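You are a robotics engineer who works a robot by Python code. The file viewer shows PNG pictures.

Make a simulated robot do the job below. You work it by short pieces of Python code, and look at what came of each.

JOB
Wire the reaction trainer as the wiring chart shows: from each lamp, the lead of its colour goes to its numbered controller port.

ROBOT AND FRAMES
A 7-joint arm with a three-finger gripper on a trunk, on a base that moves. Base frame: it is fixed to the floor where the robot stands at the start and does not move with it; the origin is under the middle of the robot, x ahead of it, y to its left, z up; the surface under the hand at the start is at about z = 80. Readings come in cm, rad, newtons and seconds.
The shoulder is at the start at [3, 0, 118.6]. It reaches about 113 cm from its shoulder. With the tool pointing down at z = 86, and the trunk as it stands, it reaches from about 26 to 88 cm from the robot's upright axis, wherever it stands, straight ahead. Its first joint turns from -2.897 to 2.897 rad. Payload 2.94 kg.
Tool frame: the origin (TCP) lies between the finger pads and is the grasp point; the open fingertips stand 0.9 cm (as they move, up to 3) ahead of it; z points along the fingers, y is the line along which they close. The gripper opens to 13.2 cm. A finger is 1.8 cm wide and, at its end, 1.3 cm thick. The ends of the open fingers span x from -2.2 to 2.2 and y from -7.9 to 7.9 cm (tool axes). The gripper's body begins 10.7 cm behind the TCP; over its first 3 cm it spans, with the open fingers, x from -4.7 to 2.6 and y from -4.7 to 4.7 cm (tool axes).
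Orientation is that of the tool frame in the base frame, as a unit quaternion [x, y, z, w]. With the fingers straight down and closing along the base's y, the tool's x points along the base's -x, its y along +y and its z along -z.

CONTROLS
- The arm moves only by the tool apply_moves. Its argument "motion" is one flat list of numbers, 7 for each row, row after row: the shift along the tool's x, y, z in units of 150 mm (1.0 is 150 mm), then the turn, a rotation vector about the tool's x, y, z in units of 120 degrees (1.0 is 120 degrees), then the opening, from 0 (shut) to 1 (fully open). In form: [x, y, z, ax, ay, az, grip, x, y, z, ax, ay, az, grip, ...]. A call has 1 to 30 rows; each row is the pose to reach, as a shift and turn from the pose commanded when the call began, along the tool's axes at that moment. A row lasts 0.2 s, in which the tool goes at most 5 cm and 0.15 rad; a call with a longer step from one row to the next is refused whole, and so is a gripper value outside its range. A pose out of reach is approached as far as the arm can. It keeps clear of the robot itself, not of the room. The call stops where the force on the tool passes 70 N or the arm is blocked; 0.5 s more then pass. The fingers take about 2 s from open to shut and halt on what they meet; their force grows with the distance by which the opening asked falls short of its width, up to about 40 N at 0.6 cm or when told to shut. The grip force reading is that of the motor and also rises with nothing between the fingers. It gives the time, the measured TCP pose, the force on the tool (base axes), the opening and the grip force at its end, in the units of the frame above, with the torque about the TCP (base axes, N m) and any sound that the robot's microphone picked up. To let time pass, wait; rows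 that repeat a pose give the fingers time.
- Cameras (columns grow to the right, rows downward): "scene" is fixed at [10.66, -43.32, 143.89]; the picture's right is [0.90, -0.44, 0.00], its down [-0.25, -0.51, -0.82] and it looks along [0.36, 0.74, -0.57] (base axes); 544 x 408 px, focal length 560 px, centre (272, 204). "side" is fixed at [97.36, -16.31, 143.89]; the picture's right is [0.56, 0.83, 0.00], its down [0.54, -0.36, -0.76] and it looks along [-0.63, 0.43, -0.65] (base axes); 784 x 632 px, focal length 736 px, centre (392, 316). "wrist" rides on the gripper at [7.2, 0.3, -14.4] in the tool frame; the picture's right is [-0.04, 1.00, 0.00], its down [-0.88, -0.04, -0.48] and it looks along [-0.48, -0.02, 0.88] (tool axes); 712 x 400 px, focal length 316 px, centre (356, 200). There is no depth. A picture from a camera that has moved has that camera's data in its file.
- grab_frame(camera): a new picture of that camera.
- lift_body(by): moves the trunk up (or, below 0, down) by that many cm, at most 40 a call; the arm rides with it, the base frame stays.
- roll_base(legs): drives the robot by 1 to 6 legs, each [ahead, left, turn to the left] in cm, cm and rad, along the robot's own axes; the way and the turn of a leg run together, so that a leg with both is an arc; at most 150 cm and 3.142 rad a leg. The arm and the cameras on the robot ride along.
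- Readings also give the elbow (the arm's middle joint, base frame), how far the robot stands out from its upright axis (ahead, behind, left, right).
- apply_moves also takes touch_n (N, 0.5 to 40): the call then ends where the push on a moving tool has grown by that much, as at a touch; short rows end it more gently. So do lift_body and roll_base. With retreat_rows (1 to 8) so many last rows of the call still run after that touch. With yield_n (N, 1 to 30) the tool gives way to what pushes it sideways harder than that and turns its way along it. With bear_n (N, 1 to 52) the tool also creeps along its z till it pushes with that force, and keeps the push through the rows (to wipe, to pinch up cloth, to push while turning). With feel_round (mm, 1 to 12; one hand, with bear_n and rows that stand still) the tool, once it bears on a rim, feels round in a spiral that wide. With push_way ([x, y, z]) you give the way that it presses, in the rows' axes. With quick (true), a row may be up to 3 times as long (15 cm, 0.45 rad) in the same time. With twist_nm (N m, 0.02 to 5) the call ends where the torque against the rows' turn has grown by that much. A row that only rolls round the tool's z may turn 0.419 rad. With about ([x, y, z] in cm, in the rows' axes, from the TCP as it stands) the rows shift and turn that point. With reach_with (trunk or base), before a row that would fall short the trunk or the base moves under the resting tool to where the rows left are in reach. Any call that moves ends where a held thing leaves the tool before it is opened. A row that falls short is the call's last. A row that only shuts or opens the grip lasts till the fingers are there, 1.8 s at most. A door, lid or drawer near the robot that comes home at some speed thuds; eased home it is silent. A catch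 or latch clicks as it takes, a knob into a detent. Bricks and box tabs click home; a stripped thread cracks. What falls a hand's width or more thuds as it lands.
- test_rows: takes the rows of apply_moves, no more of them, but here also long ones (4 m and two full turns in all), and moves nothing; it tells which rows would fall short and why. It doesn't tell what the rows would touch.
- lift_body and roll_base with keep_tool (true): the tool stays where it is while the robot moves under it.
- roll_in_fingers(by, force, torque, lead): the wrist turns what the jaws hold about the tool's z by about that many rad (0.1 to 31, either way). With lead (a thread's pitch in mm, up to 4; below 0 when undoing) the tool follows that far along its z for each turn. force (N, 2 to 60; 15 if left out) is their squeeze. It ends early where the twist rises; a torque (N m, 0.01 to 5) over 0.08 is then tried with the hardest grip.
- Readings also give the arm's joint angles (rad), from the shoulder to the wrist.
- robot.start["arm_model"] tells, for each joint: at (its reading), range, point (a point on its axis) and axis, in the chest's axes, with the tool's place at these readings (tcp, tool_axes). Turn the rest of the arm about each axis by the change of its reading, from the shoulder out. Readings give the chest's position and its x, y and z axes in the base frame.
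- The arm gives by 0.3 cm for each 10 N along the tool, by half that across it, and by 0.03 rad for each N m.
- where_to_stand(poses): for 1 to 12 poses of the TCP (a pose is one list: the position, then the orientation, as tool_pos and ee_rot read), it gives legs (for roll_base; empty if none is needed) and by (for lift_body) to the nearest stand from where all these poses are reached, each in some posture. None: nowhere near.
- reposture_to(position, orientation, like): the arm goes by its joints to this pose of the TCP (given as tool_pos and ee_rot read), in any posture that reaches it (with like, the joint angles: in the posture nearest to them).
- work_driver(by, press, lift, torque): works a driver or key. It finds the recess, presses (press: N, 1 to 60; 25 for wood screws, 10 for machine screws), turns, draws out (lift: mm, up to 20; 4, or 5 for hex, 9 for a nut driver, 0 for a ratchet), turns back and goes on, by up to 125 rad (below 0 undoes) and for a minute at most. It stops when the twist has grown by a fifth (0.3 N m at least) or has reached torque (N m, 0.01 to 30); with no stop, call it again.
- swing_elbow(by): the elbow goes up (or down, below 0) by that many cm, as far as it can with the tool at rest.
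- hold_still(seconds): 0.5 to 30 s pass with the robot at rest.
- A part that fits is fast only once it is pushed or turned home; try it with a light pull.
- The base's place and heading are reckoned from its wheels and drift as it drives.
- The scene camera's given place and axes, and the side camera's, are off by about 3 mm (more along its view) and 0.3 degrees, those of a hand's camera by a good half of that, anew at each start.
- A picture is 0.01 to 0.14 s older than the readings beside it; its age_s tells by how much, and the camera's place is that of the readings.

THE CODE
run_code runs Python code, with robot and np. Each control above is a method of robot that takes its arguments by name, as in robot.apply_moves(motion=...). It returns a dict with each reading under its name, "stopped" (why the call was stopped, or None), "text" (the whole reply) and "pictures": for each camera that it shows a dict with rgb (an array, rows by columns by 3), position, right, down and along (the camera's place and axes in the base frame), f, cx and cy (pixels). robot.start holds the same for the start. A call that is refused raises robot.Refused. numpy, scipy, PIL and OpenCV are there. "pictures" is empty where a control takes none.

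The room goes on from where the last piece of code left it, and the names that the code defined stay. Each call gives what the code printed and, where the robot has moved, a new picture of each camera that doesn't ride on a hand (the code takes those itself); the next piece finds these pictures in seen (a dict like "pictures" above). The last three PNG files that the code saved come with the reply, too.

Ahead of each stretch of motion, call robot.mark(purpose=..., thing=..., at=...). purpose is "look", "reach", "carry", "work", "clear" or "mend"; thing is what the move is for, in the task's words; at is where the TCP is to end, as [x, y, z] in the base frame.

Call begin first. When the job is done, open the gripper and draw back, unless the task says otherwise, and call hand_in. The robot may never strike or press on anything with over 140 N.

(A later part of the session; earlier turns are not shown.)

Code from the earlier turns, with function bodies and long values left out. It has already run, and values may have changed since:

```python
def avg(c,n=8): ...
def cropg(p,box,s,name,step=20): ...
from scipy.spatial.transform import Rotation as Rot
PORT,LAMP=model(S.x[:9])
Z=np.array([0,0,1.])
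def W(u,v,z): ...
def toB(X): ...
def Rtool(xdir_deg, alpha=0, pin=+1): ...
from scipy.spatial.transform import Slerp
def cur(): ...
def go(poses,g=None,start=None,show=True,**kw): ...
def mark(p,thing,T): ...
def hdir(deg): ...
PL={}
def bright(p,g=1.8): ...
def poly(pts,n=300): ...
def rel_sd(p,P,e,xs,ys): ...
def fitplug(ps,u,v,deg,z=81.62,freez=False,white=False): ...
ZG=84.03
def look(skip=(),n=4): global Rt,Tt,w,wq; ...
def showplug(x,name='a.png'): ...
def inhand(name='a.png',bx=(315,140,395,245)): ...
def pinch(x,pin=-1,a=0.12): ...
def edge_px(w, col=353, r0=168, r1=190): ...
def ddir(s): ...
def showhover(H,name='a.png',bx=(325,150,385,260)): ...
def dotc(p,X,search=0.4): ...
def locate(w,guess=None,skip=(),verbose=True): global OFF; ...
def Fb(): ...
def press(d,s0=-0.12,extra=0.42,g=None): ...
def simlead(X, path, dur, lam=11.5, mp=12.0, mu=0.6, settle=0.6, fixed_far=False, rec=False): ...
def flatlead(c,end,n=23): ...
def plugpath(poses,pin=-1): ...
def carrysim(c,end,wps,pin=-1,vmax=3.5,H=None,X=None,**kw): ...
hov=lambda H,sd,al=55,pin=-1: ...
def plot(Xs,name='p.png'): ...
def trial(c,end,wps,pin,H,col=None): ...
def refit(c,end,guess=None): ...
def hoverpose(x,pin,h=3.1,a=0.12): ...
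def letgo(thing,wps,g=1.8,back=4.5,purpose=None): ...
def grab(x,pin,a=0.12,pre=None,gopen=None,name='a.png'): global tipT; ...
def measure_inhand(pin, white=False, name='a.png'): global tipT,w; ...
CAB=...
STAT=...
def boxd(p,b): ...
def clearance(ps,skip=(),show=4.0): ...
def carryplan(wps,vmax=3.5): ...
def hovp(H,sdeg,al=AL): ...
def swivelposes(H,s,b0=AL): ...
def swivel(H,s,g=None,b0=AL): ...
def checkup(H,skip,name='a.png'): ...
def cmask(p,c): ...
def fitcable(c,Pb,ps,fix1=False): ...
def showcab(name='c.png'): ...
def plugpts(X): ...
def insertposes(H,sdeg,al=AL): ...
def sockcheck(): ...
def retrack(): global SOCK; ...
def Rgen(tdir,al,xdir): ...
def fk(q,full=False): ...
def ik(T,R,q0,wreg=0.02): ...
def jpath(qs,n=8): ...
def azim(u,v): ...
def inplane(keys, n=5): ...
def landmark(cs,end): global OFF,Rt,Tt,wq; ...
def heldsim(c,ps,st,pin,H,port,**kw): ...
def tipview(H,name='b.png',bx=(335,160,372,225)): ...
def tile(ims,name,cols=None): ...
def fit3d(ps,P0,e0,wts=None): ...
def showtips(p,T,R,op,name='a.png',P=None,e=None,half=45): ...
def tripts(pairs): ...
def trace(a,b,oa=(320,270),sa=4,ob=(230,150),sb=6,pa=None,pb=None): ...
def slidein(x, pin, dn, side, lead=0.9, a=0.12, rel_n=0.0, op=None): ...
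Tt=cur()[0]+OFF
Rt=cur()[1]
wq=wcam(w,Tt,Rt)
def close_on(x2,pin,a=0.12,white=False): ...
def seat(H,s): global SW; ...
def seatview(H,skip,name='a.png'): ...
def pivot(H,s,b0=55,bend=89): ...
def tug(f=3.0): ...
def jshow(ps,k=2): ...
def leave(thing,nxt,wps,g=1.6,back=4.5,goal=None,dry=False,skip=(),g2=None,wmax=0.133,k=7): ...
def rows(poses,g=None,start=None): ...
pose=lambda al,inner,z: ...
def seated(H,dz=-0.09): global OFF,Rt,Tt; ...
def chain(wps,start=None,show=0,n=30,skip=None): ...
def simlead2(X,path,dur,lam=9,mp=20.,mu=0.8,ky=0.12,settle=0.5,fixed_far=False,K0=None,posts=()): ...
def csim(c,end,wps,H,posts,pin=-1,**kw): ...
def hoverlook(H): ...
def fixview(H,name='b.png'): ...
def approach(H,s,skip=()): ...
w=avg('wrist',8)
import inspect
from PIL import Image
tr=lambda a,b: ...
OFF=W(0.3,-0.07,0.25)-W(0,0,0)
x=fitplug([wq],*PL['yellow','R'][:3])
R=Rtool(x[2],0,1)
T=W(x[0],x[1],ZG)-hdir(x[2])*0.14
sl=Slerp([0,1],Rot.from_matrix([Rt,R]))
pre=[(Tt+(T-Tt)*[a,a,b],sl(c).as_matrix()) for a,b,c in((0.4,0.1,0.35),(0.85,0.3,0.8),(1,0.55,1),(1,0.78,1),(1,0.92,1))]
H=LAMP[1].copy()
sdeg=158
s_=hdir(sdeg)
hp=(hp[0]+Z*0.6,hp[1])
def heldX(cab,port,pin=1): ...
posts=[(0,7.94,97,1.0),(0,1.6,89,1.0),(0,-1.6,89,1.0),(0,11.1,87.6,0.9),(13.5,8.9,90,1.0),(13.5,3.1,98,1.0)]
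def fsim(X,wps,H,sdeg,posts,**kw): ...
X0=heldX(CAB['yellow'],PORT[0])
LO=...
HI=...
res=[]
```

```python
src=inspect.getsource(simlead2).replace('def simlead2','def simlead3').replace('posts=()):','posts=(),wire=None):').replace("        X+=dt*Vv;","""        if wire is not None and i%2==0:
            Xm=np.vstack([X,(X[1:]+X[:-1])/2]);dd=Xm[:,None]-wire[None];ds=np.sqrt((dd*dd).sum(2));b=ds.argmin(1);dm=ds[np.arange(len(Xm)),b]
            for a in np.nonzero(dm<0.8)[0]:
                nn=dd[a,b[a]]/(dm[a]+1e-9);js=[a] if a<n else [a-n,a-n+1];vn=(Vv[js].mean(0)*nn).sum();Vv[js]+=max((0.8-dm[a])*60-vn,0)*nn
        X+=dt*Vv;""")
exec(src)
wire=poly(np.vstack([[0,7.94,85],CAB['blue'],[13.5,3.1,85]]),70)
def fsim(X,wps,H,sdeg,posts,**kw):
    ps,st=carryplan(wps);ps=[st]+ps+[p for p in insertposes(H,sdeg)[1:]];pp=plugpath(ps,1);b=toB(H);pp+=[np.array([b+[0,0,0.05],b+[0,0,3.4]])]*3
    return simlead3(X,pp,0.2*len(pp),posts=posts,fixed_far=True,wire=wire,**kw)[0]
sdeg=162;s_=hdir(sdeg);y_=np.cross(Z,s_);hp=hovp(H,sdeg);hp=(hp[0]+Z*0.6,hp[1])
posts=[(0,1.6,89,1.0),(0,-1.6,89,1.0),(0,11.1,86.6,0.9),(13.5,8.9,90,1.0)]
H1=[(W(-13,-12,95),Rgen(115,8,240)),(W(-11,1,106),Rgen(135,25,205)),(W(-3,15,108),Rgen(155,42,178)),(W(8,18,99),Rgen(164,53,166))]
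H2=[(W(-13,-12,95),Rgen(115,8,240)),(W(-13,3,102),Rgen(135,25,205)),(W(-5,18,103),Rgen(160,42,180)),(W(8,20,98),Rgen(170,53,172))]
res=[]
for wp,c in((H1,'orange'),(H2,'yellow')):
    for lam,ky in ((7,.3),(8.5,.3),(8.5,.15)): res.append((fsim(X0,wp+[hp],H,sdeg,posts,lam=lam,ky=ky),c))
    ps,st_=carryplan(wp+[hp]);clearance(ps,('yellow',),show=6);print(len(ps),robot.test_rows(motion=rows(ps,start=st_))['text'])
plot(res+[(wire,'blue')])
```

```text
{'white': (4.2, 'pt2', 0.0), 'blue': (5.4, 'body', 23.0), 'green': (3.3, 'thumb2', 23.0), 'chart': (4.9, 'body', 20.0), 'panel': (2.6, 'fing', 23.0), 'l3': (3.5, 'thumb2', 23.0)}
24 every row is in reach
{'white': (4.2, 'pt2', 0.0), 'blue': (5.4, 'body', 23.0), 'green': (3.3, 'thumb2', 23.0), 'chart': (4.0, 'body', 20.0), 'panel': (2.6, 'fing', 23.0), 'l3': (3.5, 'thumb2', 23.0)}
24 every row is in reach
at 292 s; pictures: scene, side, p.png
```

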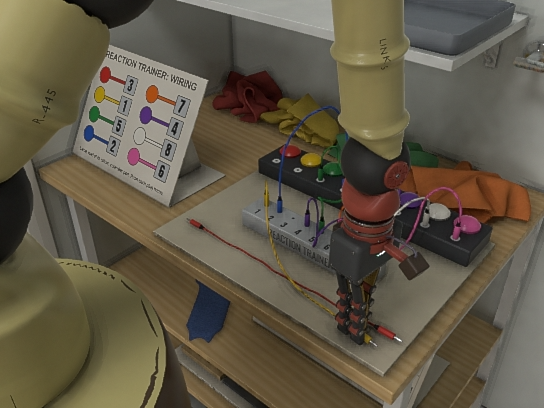

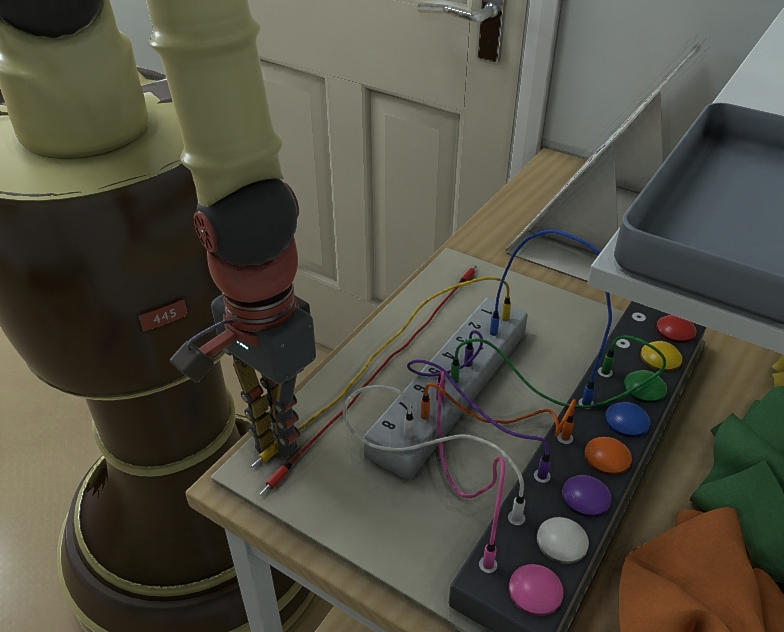

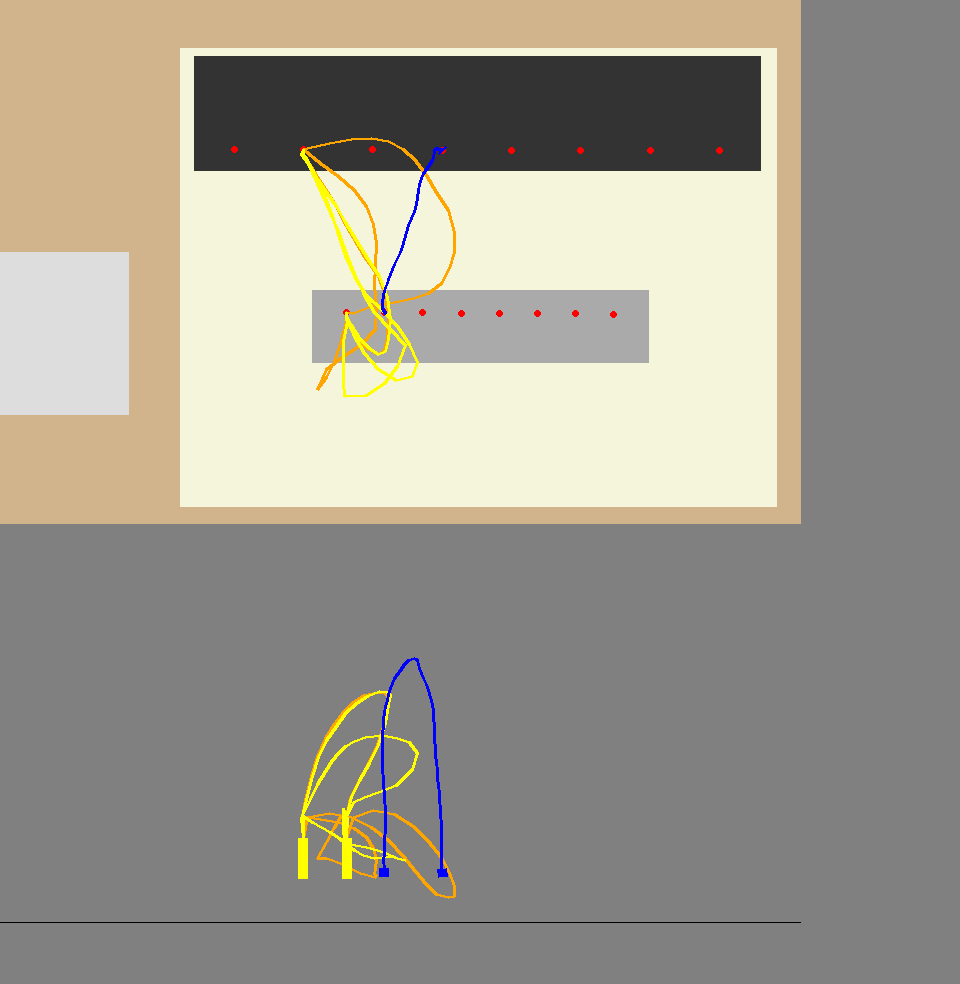

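```python
H3=[(W(-13,-12,96),Rgen(115,8,240)),(W(-9.5,1,109),Rgen(135,25,205)),(W(0,14,112),Rgen(155,42,178)),(W(10,17,103),Rgen(164,53,166))]
res=[]
for lam,ky in ((7,.3),(8.5,.3),(8.5,.15),(7.7,.2)): res.append((fsim(X0,H3+[hp],H,sdeg,posts,lam=lam,ky=ky),'orange'))
ps,st_=carryplan(H3+[hp]);clearance(ps,('yellow',),show=9);print(len(ps),robot.test_rows(motion=rows(ps,start=st_))['text']);jshow(ps,3)
print([round(float(np.linalg.norm(toB(T+R@np.array([-0.6,0,2.4]))-[0,11.1,88.1])),1) for T,R in ps])
plot(res+[(wire,'blue')])
```

```text
{'white': (4.2, 'pt2', 0.0), 'blue': (5.4, 'body', 24.0), 'green': (3.3, 'thumb2', 24.0), 'shelf': (7.1, 'fing2', 18.0), 'chart': (5.5, 'body', 23.5), 'panel': (2.6, 'fing', 24.0), 'l4': (8.9, 'thumb', 24.0), 'l3': (3.5, 'thumb2', 24.0), 'p1': (7.5, 'cam', 24.0)}
25 every row is in reach
[-12.5 -17.3  84.9] [-0.07  0.69  0.03  2.22 -0.01  0.21 -1.76]
[-13.  -14.4  92.9] [-0.17  0.48  0.01  2.33 -0.26  0.27 -1.17]
[-12.4  -8.3 101. ] [-0.37  0.26  0.    2.4  -0.49  0.36 -0.43]
[-10.3  -1.2 107.9] [-0.63  0.14 -0.01  2.38 -0.7   0.52  0.29]
[ -6.    7.  110.8] [-0.84  0.16  0.02  2.29 -0.93  0.57  0.97]
[  0.2  14.1 112. ] [-0.97  0.24  0.09  2.13 -1.26  0.64  1.65]
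[  7.7  17.1 106.2] [-0.95  0.38  0.24  1.96 -1.71  0.62  2.25]
[12.5 15.8 97.3] [-0.89  0.55  0.38  1.79 -2.02  0.69  2.65]
[14.3 14.5 90.9] [-0.86  0.68  0.43  1.69 -2.12  0.74  2.78]
[31.0, 30.7, 29.7, 28.2, 26.9, 25.7, 24.9, 24.3, 23.9, 23.5, 23.0, 22.3, 21.8, 21.8, 22.2, 22.7, 22.3, 21.3, 20.4, 19.4, 18.3, 17.4, 16.9, 16.8, 16.8]
at 292 s; pictures: scene, side, p.png
```

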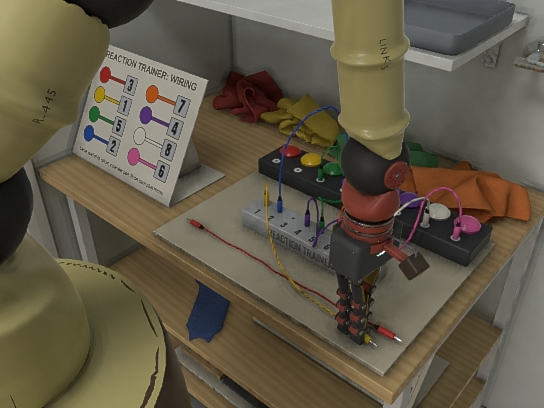

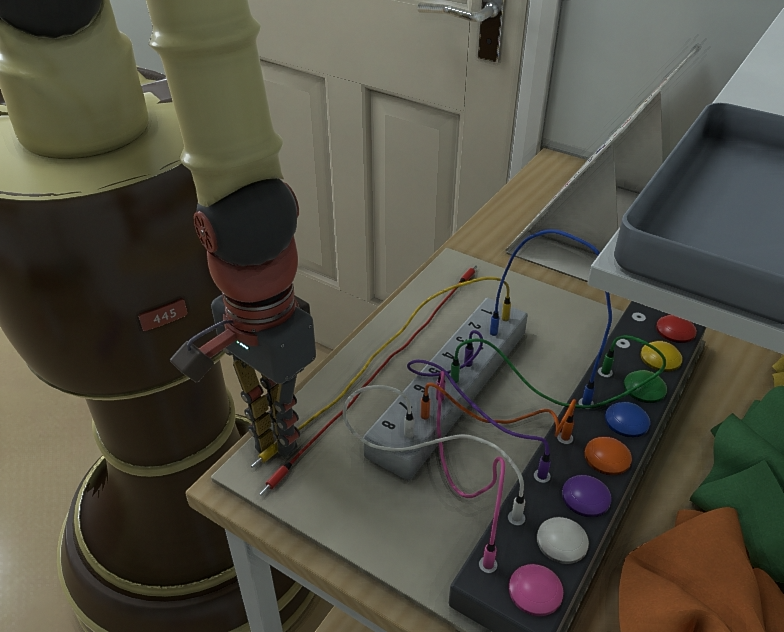

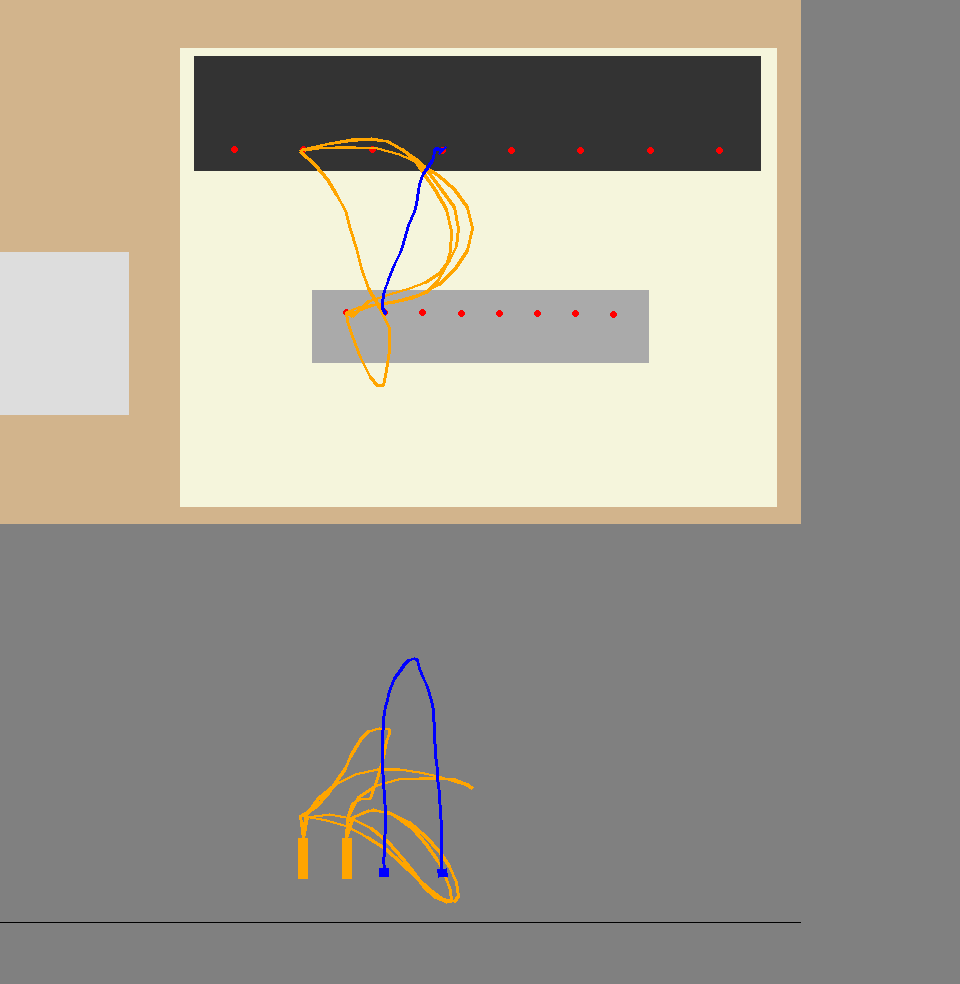

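```python
mark('carry',"yellow lead's plug to the yellow lamp",hp[0]);r=go(ps,start=st_)
OFF=W(0,-0.15,0.2)-W(0,0,0)
hoverlook(H);fixview(H)
```

```text
t 297.5 TCP(b) [13.993 14.402 90.56 ] F(b) [-1.155 -0.164 -0.4  ] M [-0.03, -0.05, 0.0] open 0.98 gf 26.2 q [-0.866, 0.552, 0.623, 1.593, -2.103, 0.737, 2.754] stop None
    joints allow a turn about the tool's z of: [0.349, -5.76]
loc ['l1', 'l2'] dx [-0.037 -0.068  0.047  0.001  0.    -0.   ] res 0.07 TCP [13.932 14.204 90.807] off(b) [-0.061 -0.198  0.247]
tip-hole [-0.22, 0.42, 1.43]
at 298 s; pictures: scene, side, a.png, w.png, b.png
```

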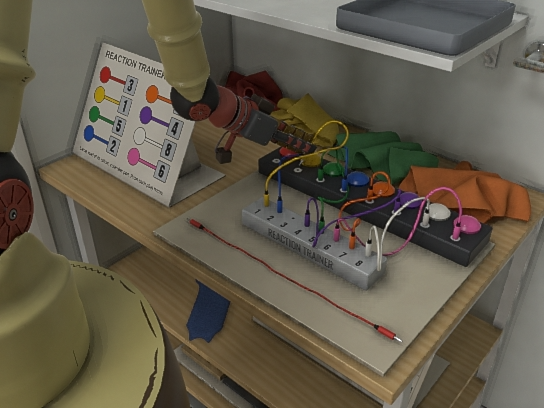

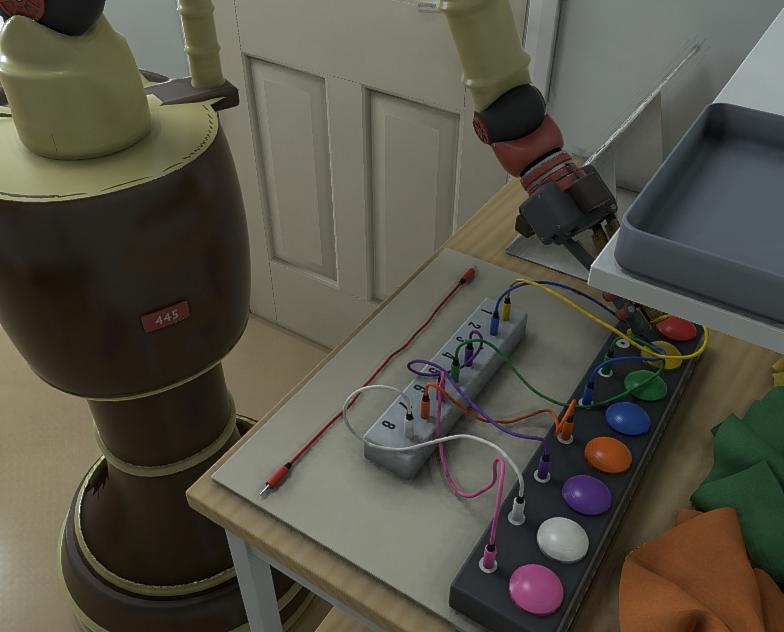

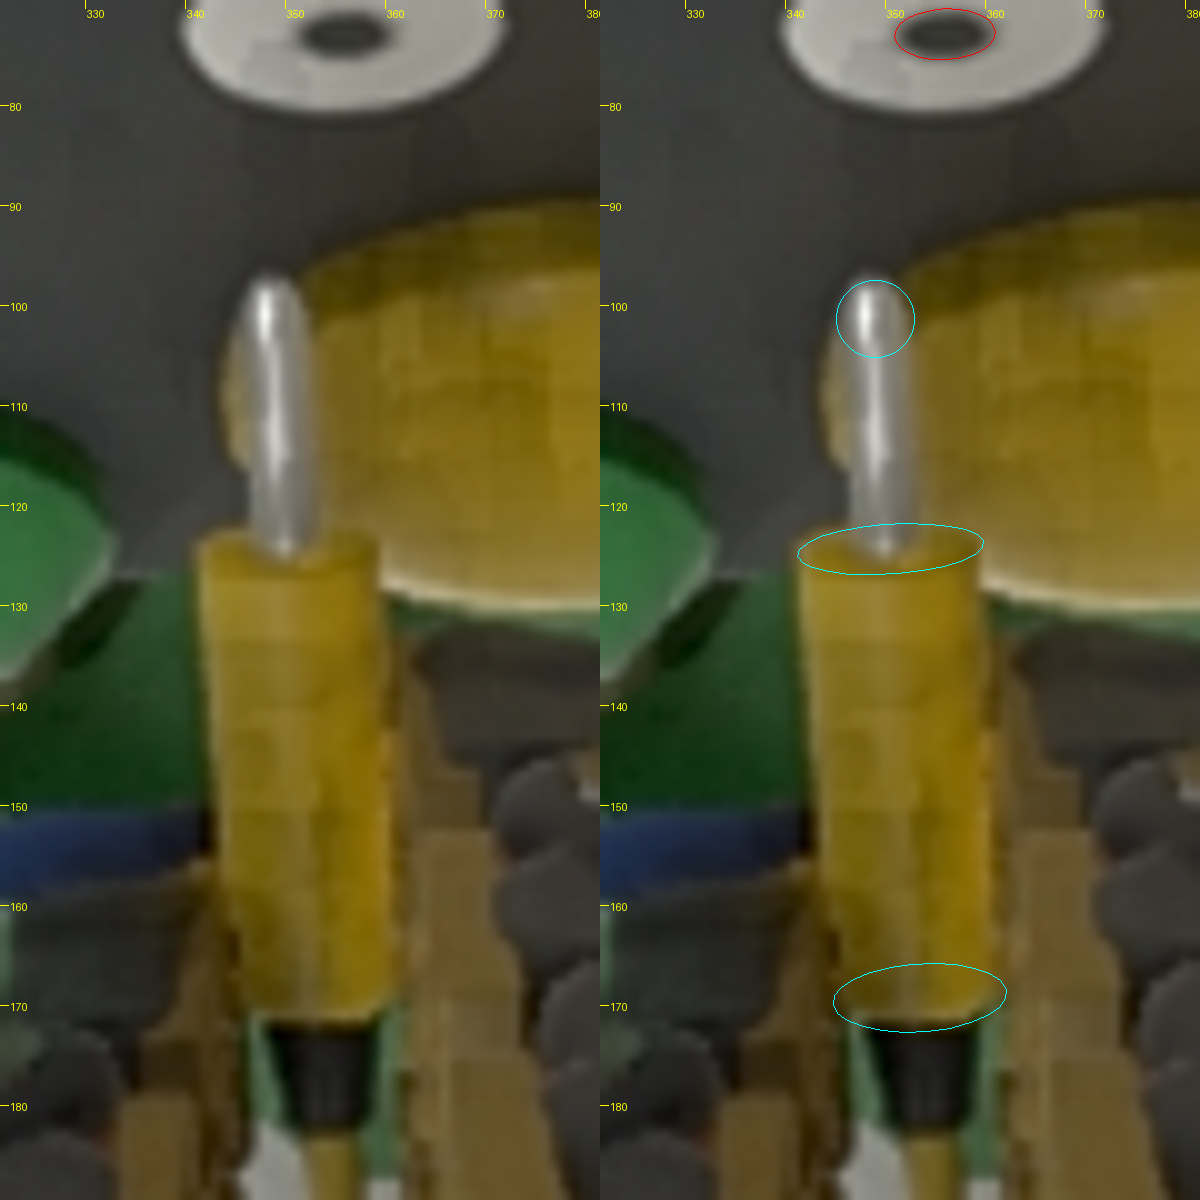

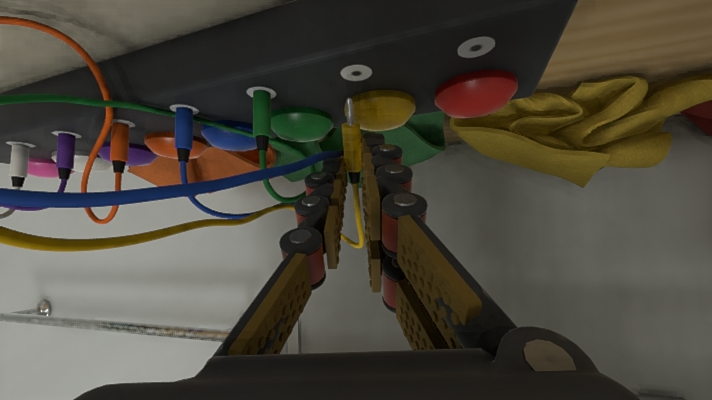

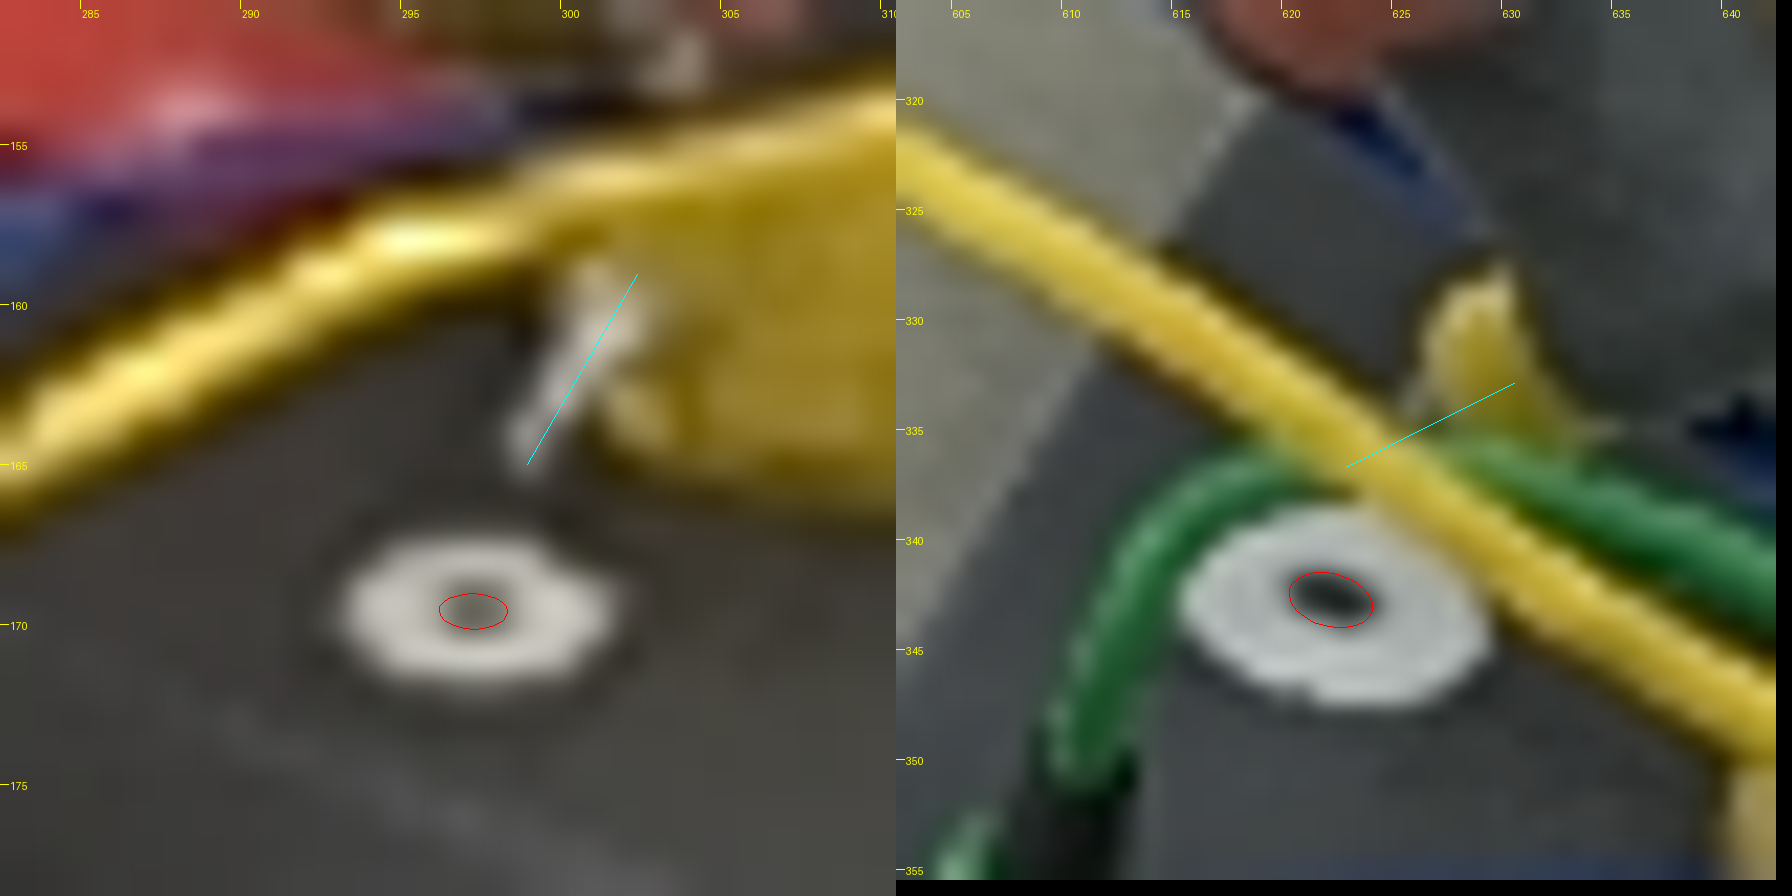

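```python
tipT=np.array([4.04,-0.055,2.4])
mark('work',"yellow lead's plug into the yellow lamp's socket",insertposes(H,sdeg)[-1][0])
approach(H,s_);showhover(H,bx=(322,70,382,190));fixview(H)
Image.fromarray(w['rgb']).resize((1424,800),Image.LANCZOS).save('w.png')
```

```text
t 298.4 TCP(b) [14.163 14.959 89.85 ] F(b) [-0.325 -0.514  1.1  ] M [0.0, 0.0, -0.05] open 0.98 gf 25.8 q [-0.871, 0.569, 0.623, 1.578, -2.098, 0.74, 2.756] stop None
    joints allow a turn about the tool's z of: [0.698, -5.76]
no sockets
tip-hole [-0.2, -0.15, 0.71]
at 298 s; pictures: scene, side, a.png, b.png, w.png
```

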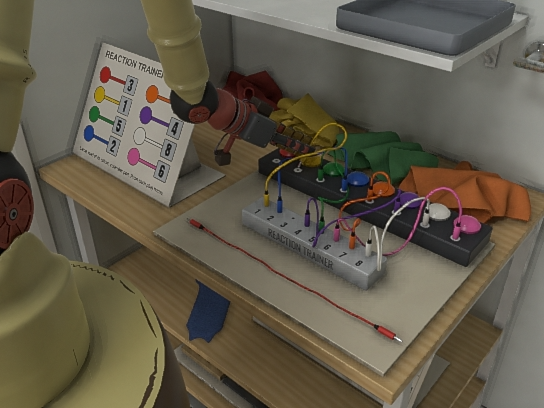

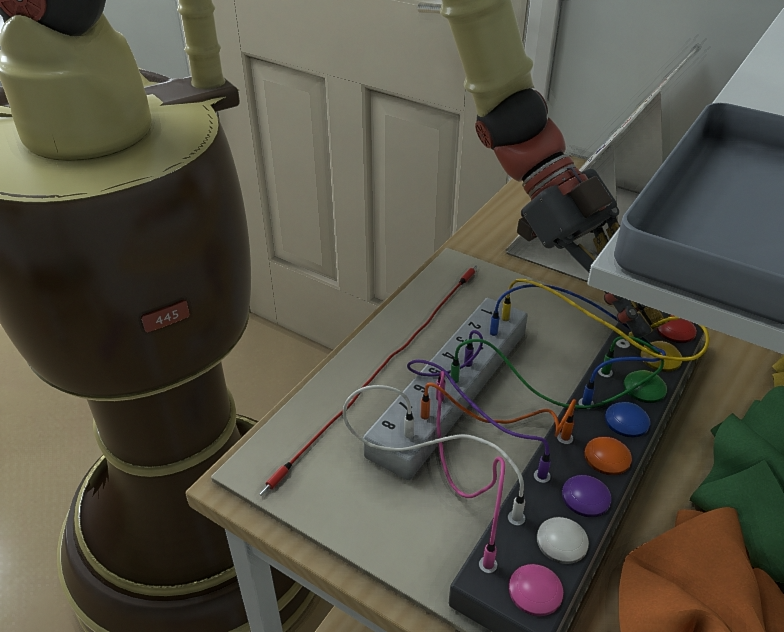

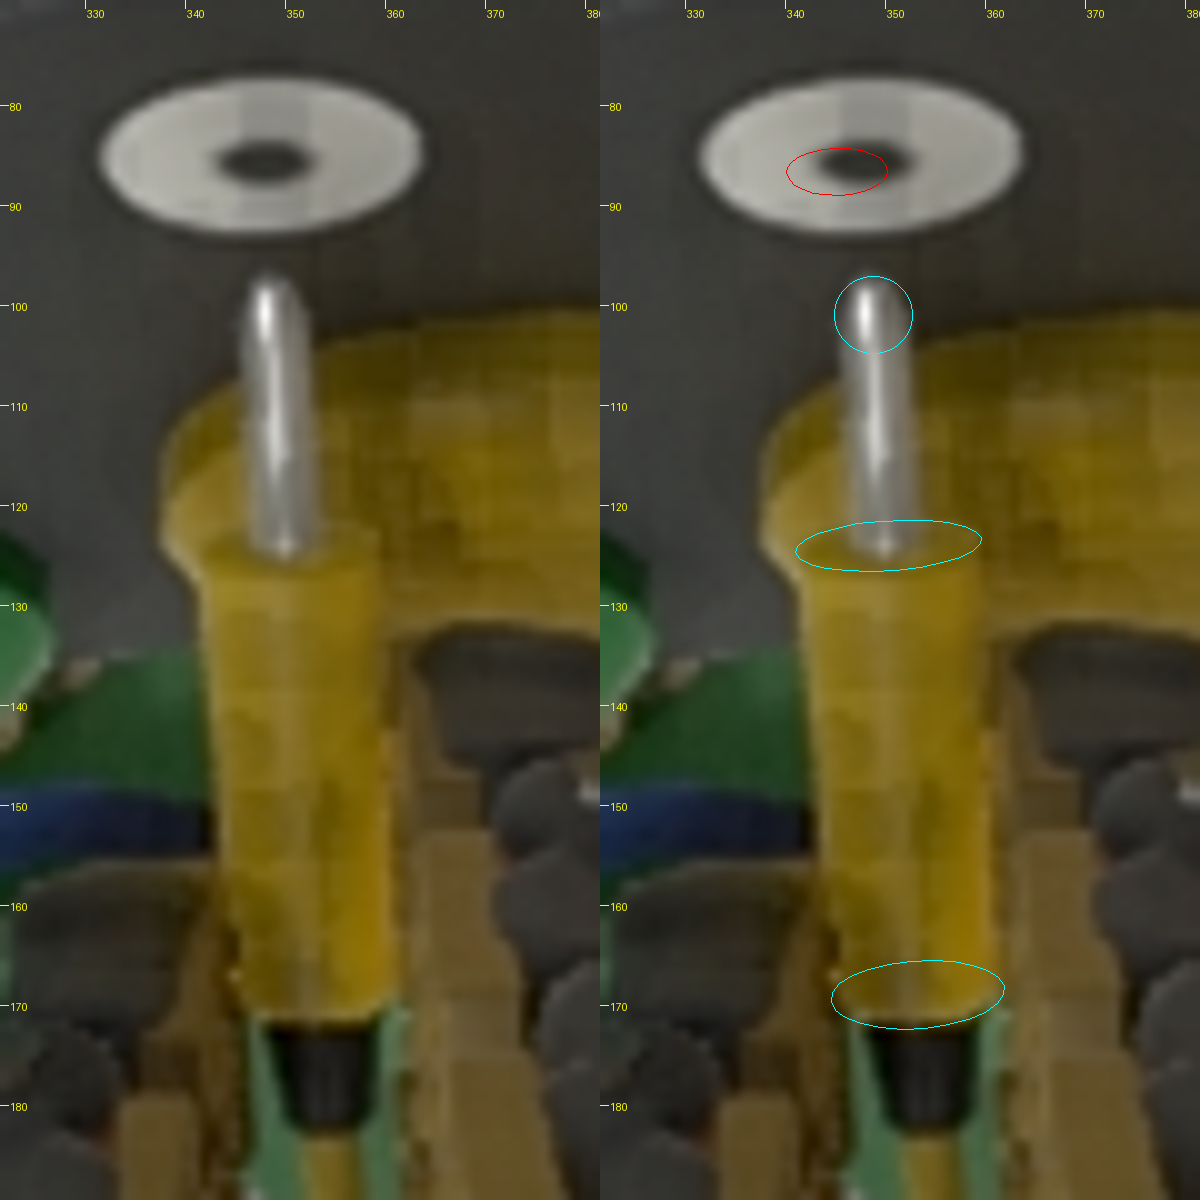

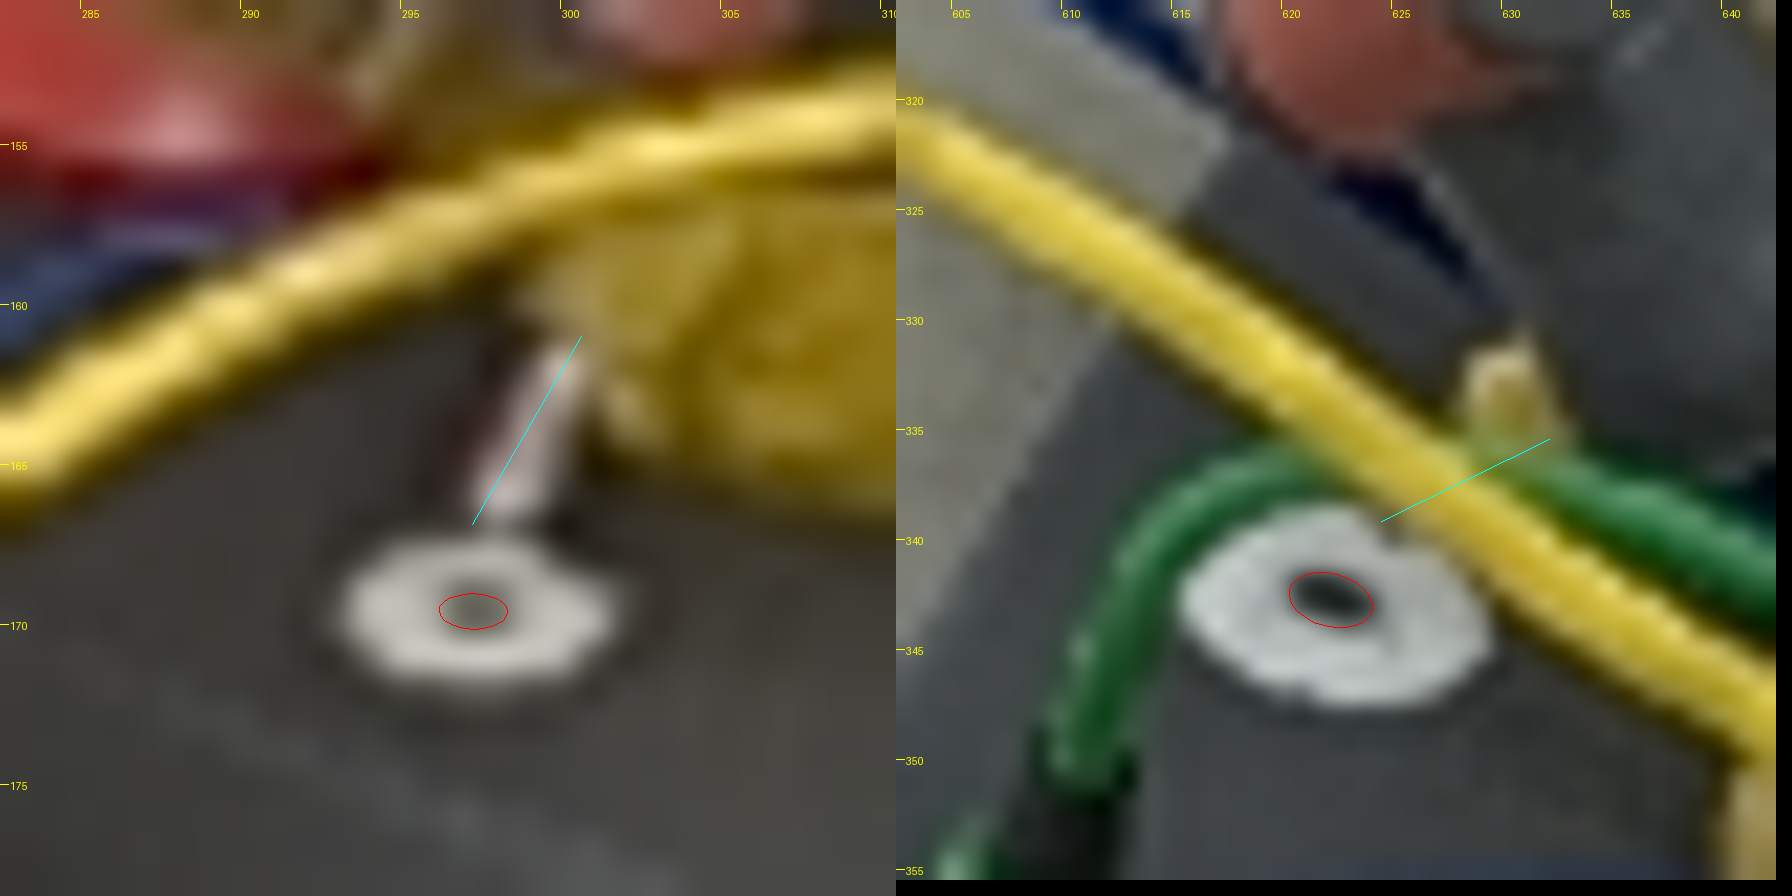

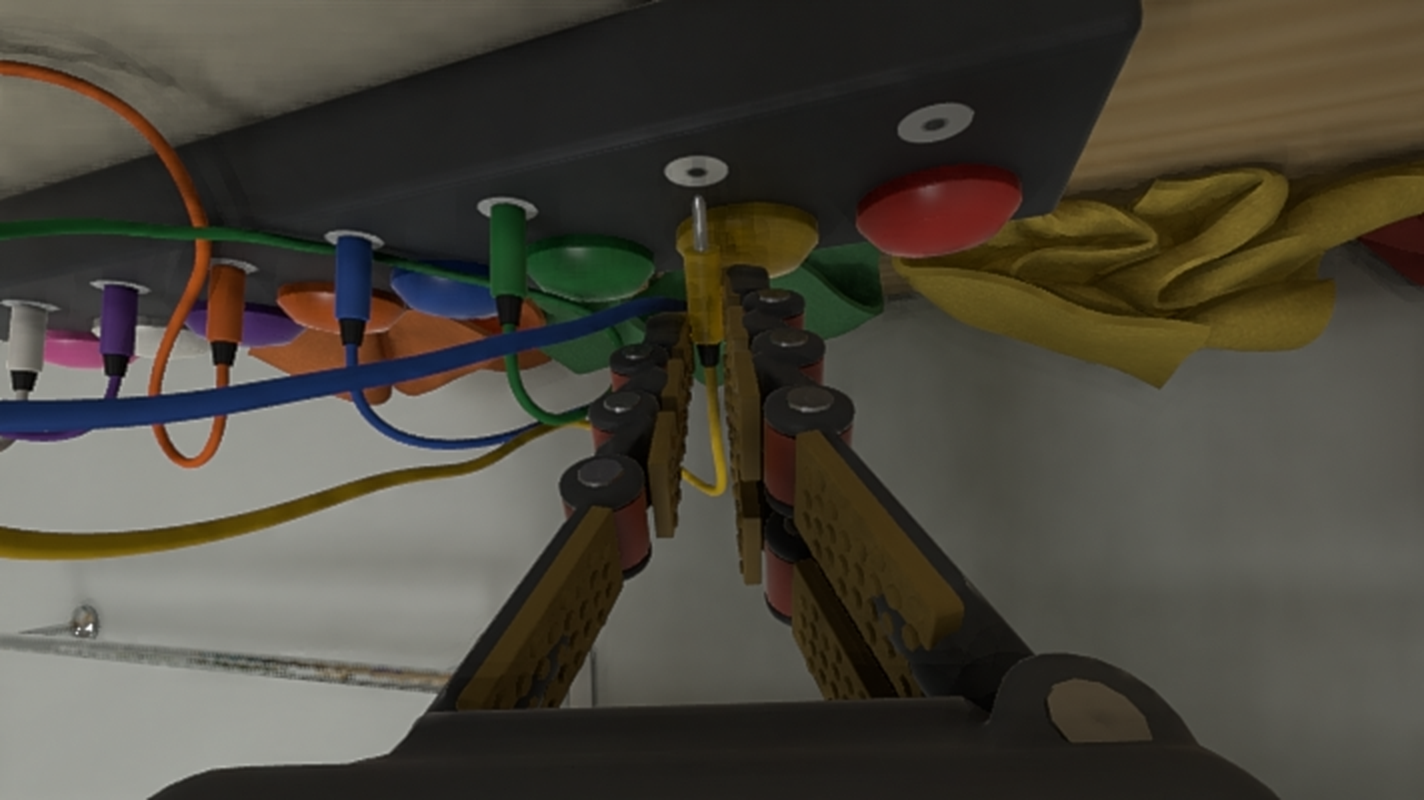

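```python
exec(inspect.getsource(dotc).replace("np.percentile(ring,8)<0.68*bg","np.percentile(ring,8)<RINGQ*bg"));RINGQ=0.45
look();print('tip-hole',[round(float((Tt+Rt@tipT-H)@a),2) for a in(s_,y_,Z)]);showhover(H,bx=(322,70,382,190))
```

```text
no sockets
tip-hole [-0.2, -0.15, 0.71]
at 298 s; pictures: a.png
```

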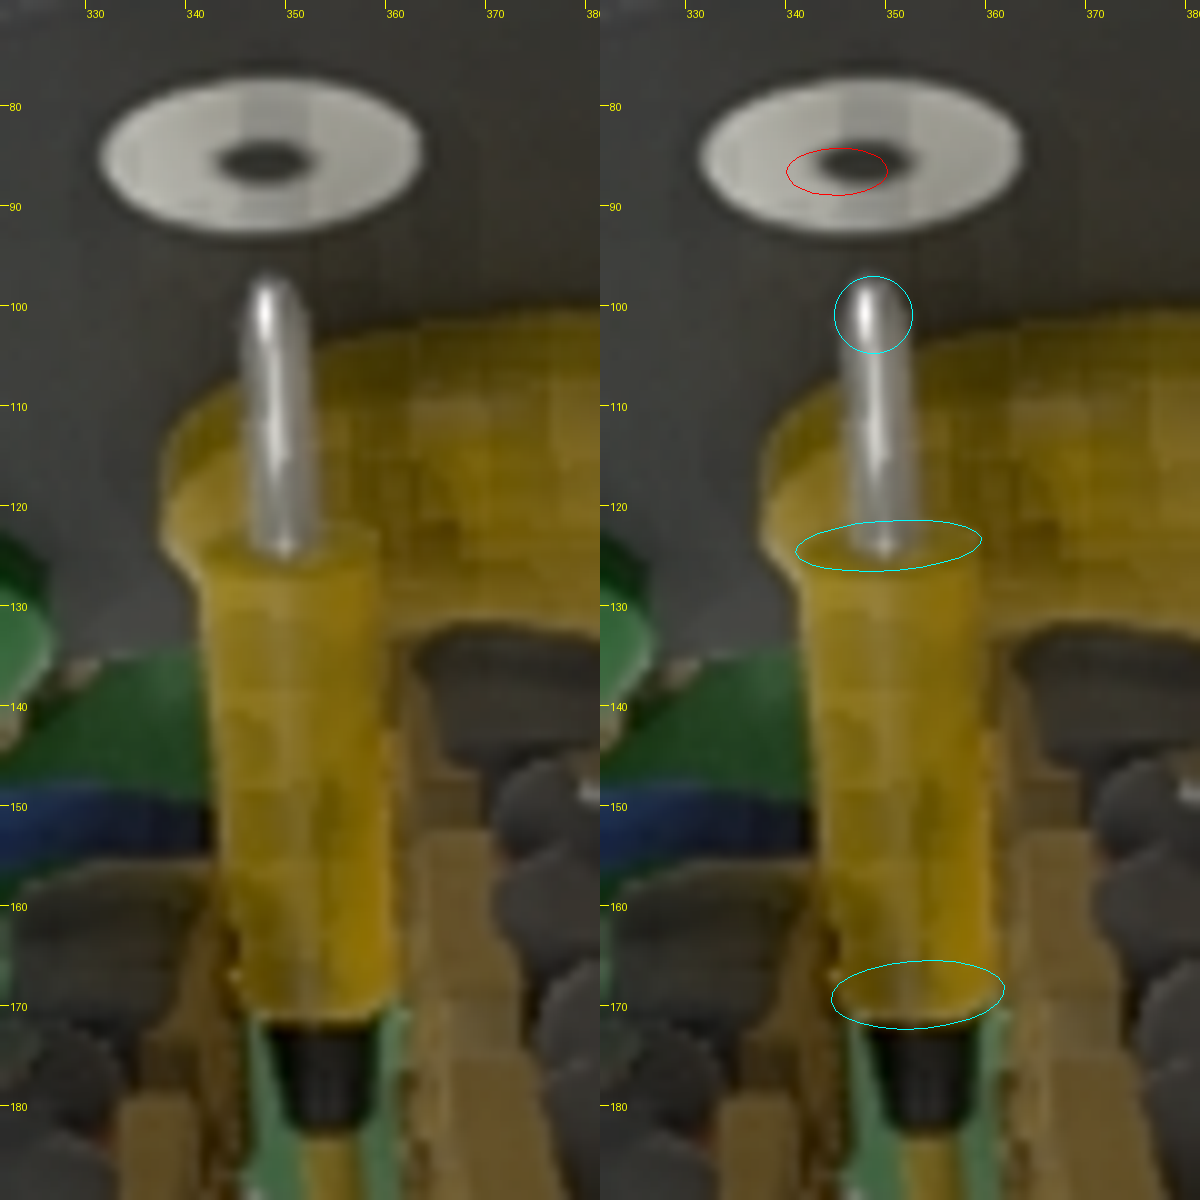

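```python
LOCSRC=inspect.getsource(locate)
exec(LOCSRC.replace("c=dotc(q,X,0.5 if ps_==0 else 0.2)","c=dotc(q,X,0.5 if ps_==0 else 0.2);c=dotc(q,X,0.2) if c is None else c"));RINGQ=0.6
look();print('tip-hole',[round(float((Tt+Rt@tipT-H)@a),2) for a in(s_,y_,Z)]);showhover(H,bx=(322,70,382,190));fixview(H)
```

```text
loc ['l1', 'l2'] dx [ 0.006 -0.154  0.053  0.001  0.    -0.001] res 0.09 TCP [14.048 14.617 90.15 ] off(b) [-0.115 -0.342  0.3  ]
tip-hole [-0.19, -0.0, 0.76]
at 298 s; pictures: a.png, b.png
```

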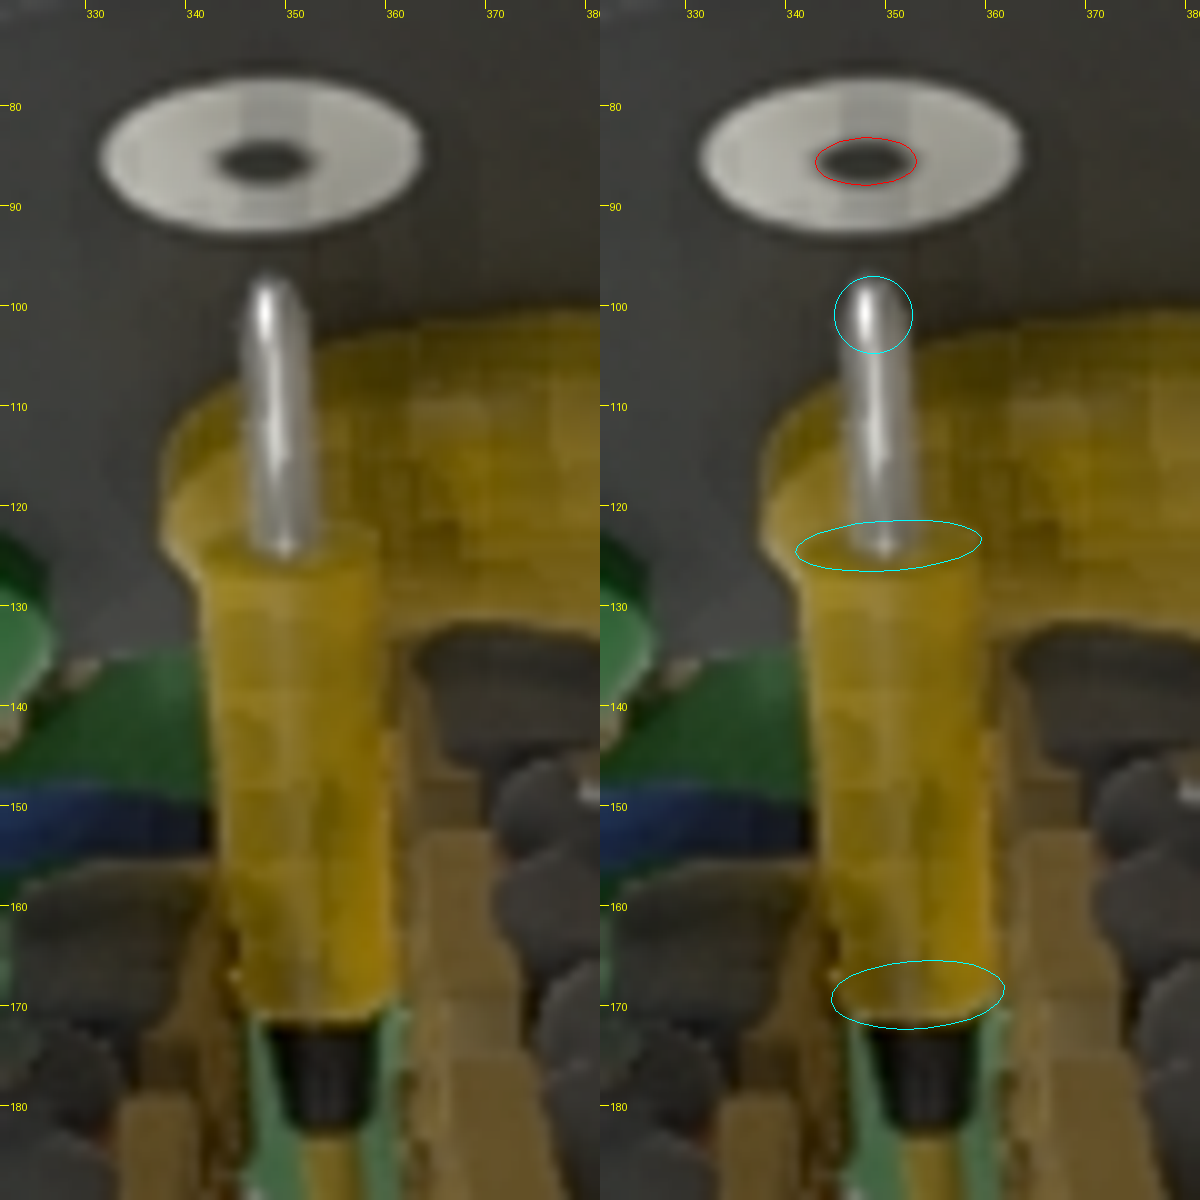

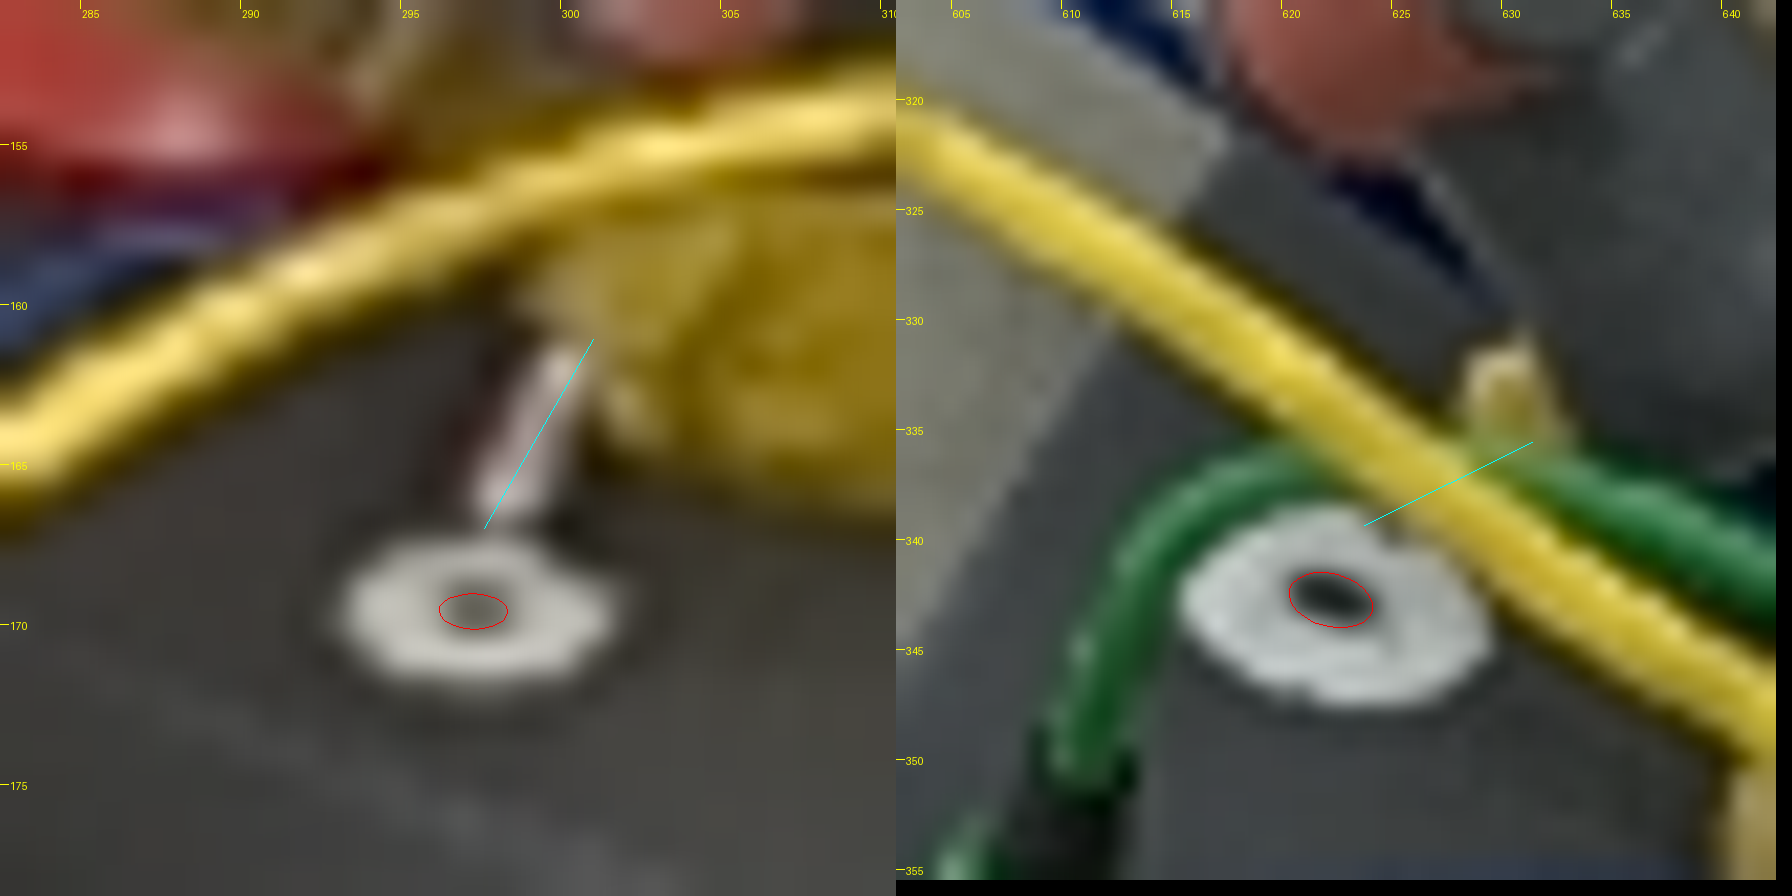

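```python
r=seat(H-s_*0.0-Z*0.06,s_);seatview(H,['l2']);fixview(H)
```

```text
t 299.7 TCP(b) [14.017 14.923 89.12 ] F(b) [ 2.764 -1.166  3.7  ] M [-0.07, -0.14, 0.01] open 0.98 gf 26.0 q [-0.874, 0.583, 0.634, 1.567, -2.107, 0.75, 2.773] stop None
    joints allow a turn about the tool's z of: [0.698, -5.76]
loc ['l1'] dx [-0.062  0.079 -0.052  0.     0.     0.   ] res 0.01 TCP [13.876 14.678 89.368] off(b) [-0.142 -0.245  0.248]
tip-hole [-0.03, -0.02, -0.02]
at 300 s; pictures: scene, side, a.png, b.png
```

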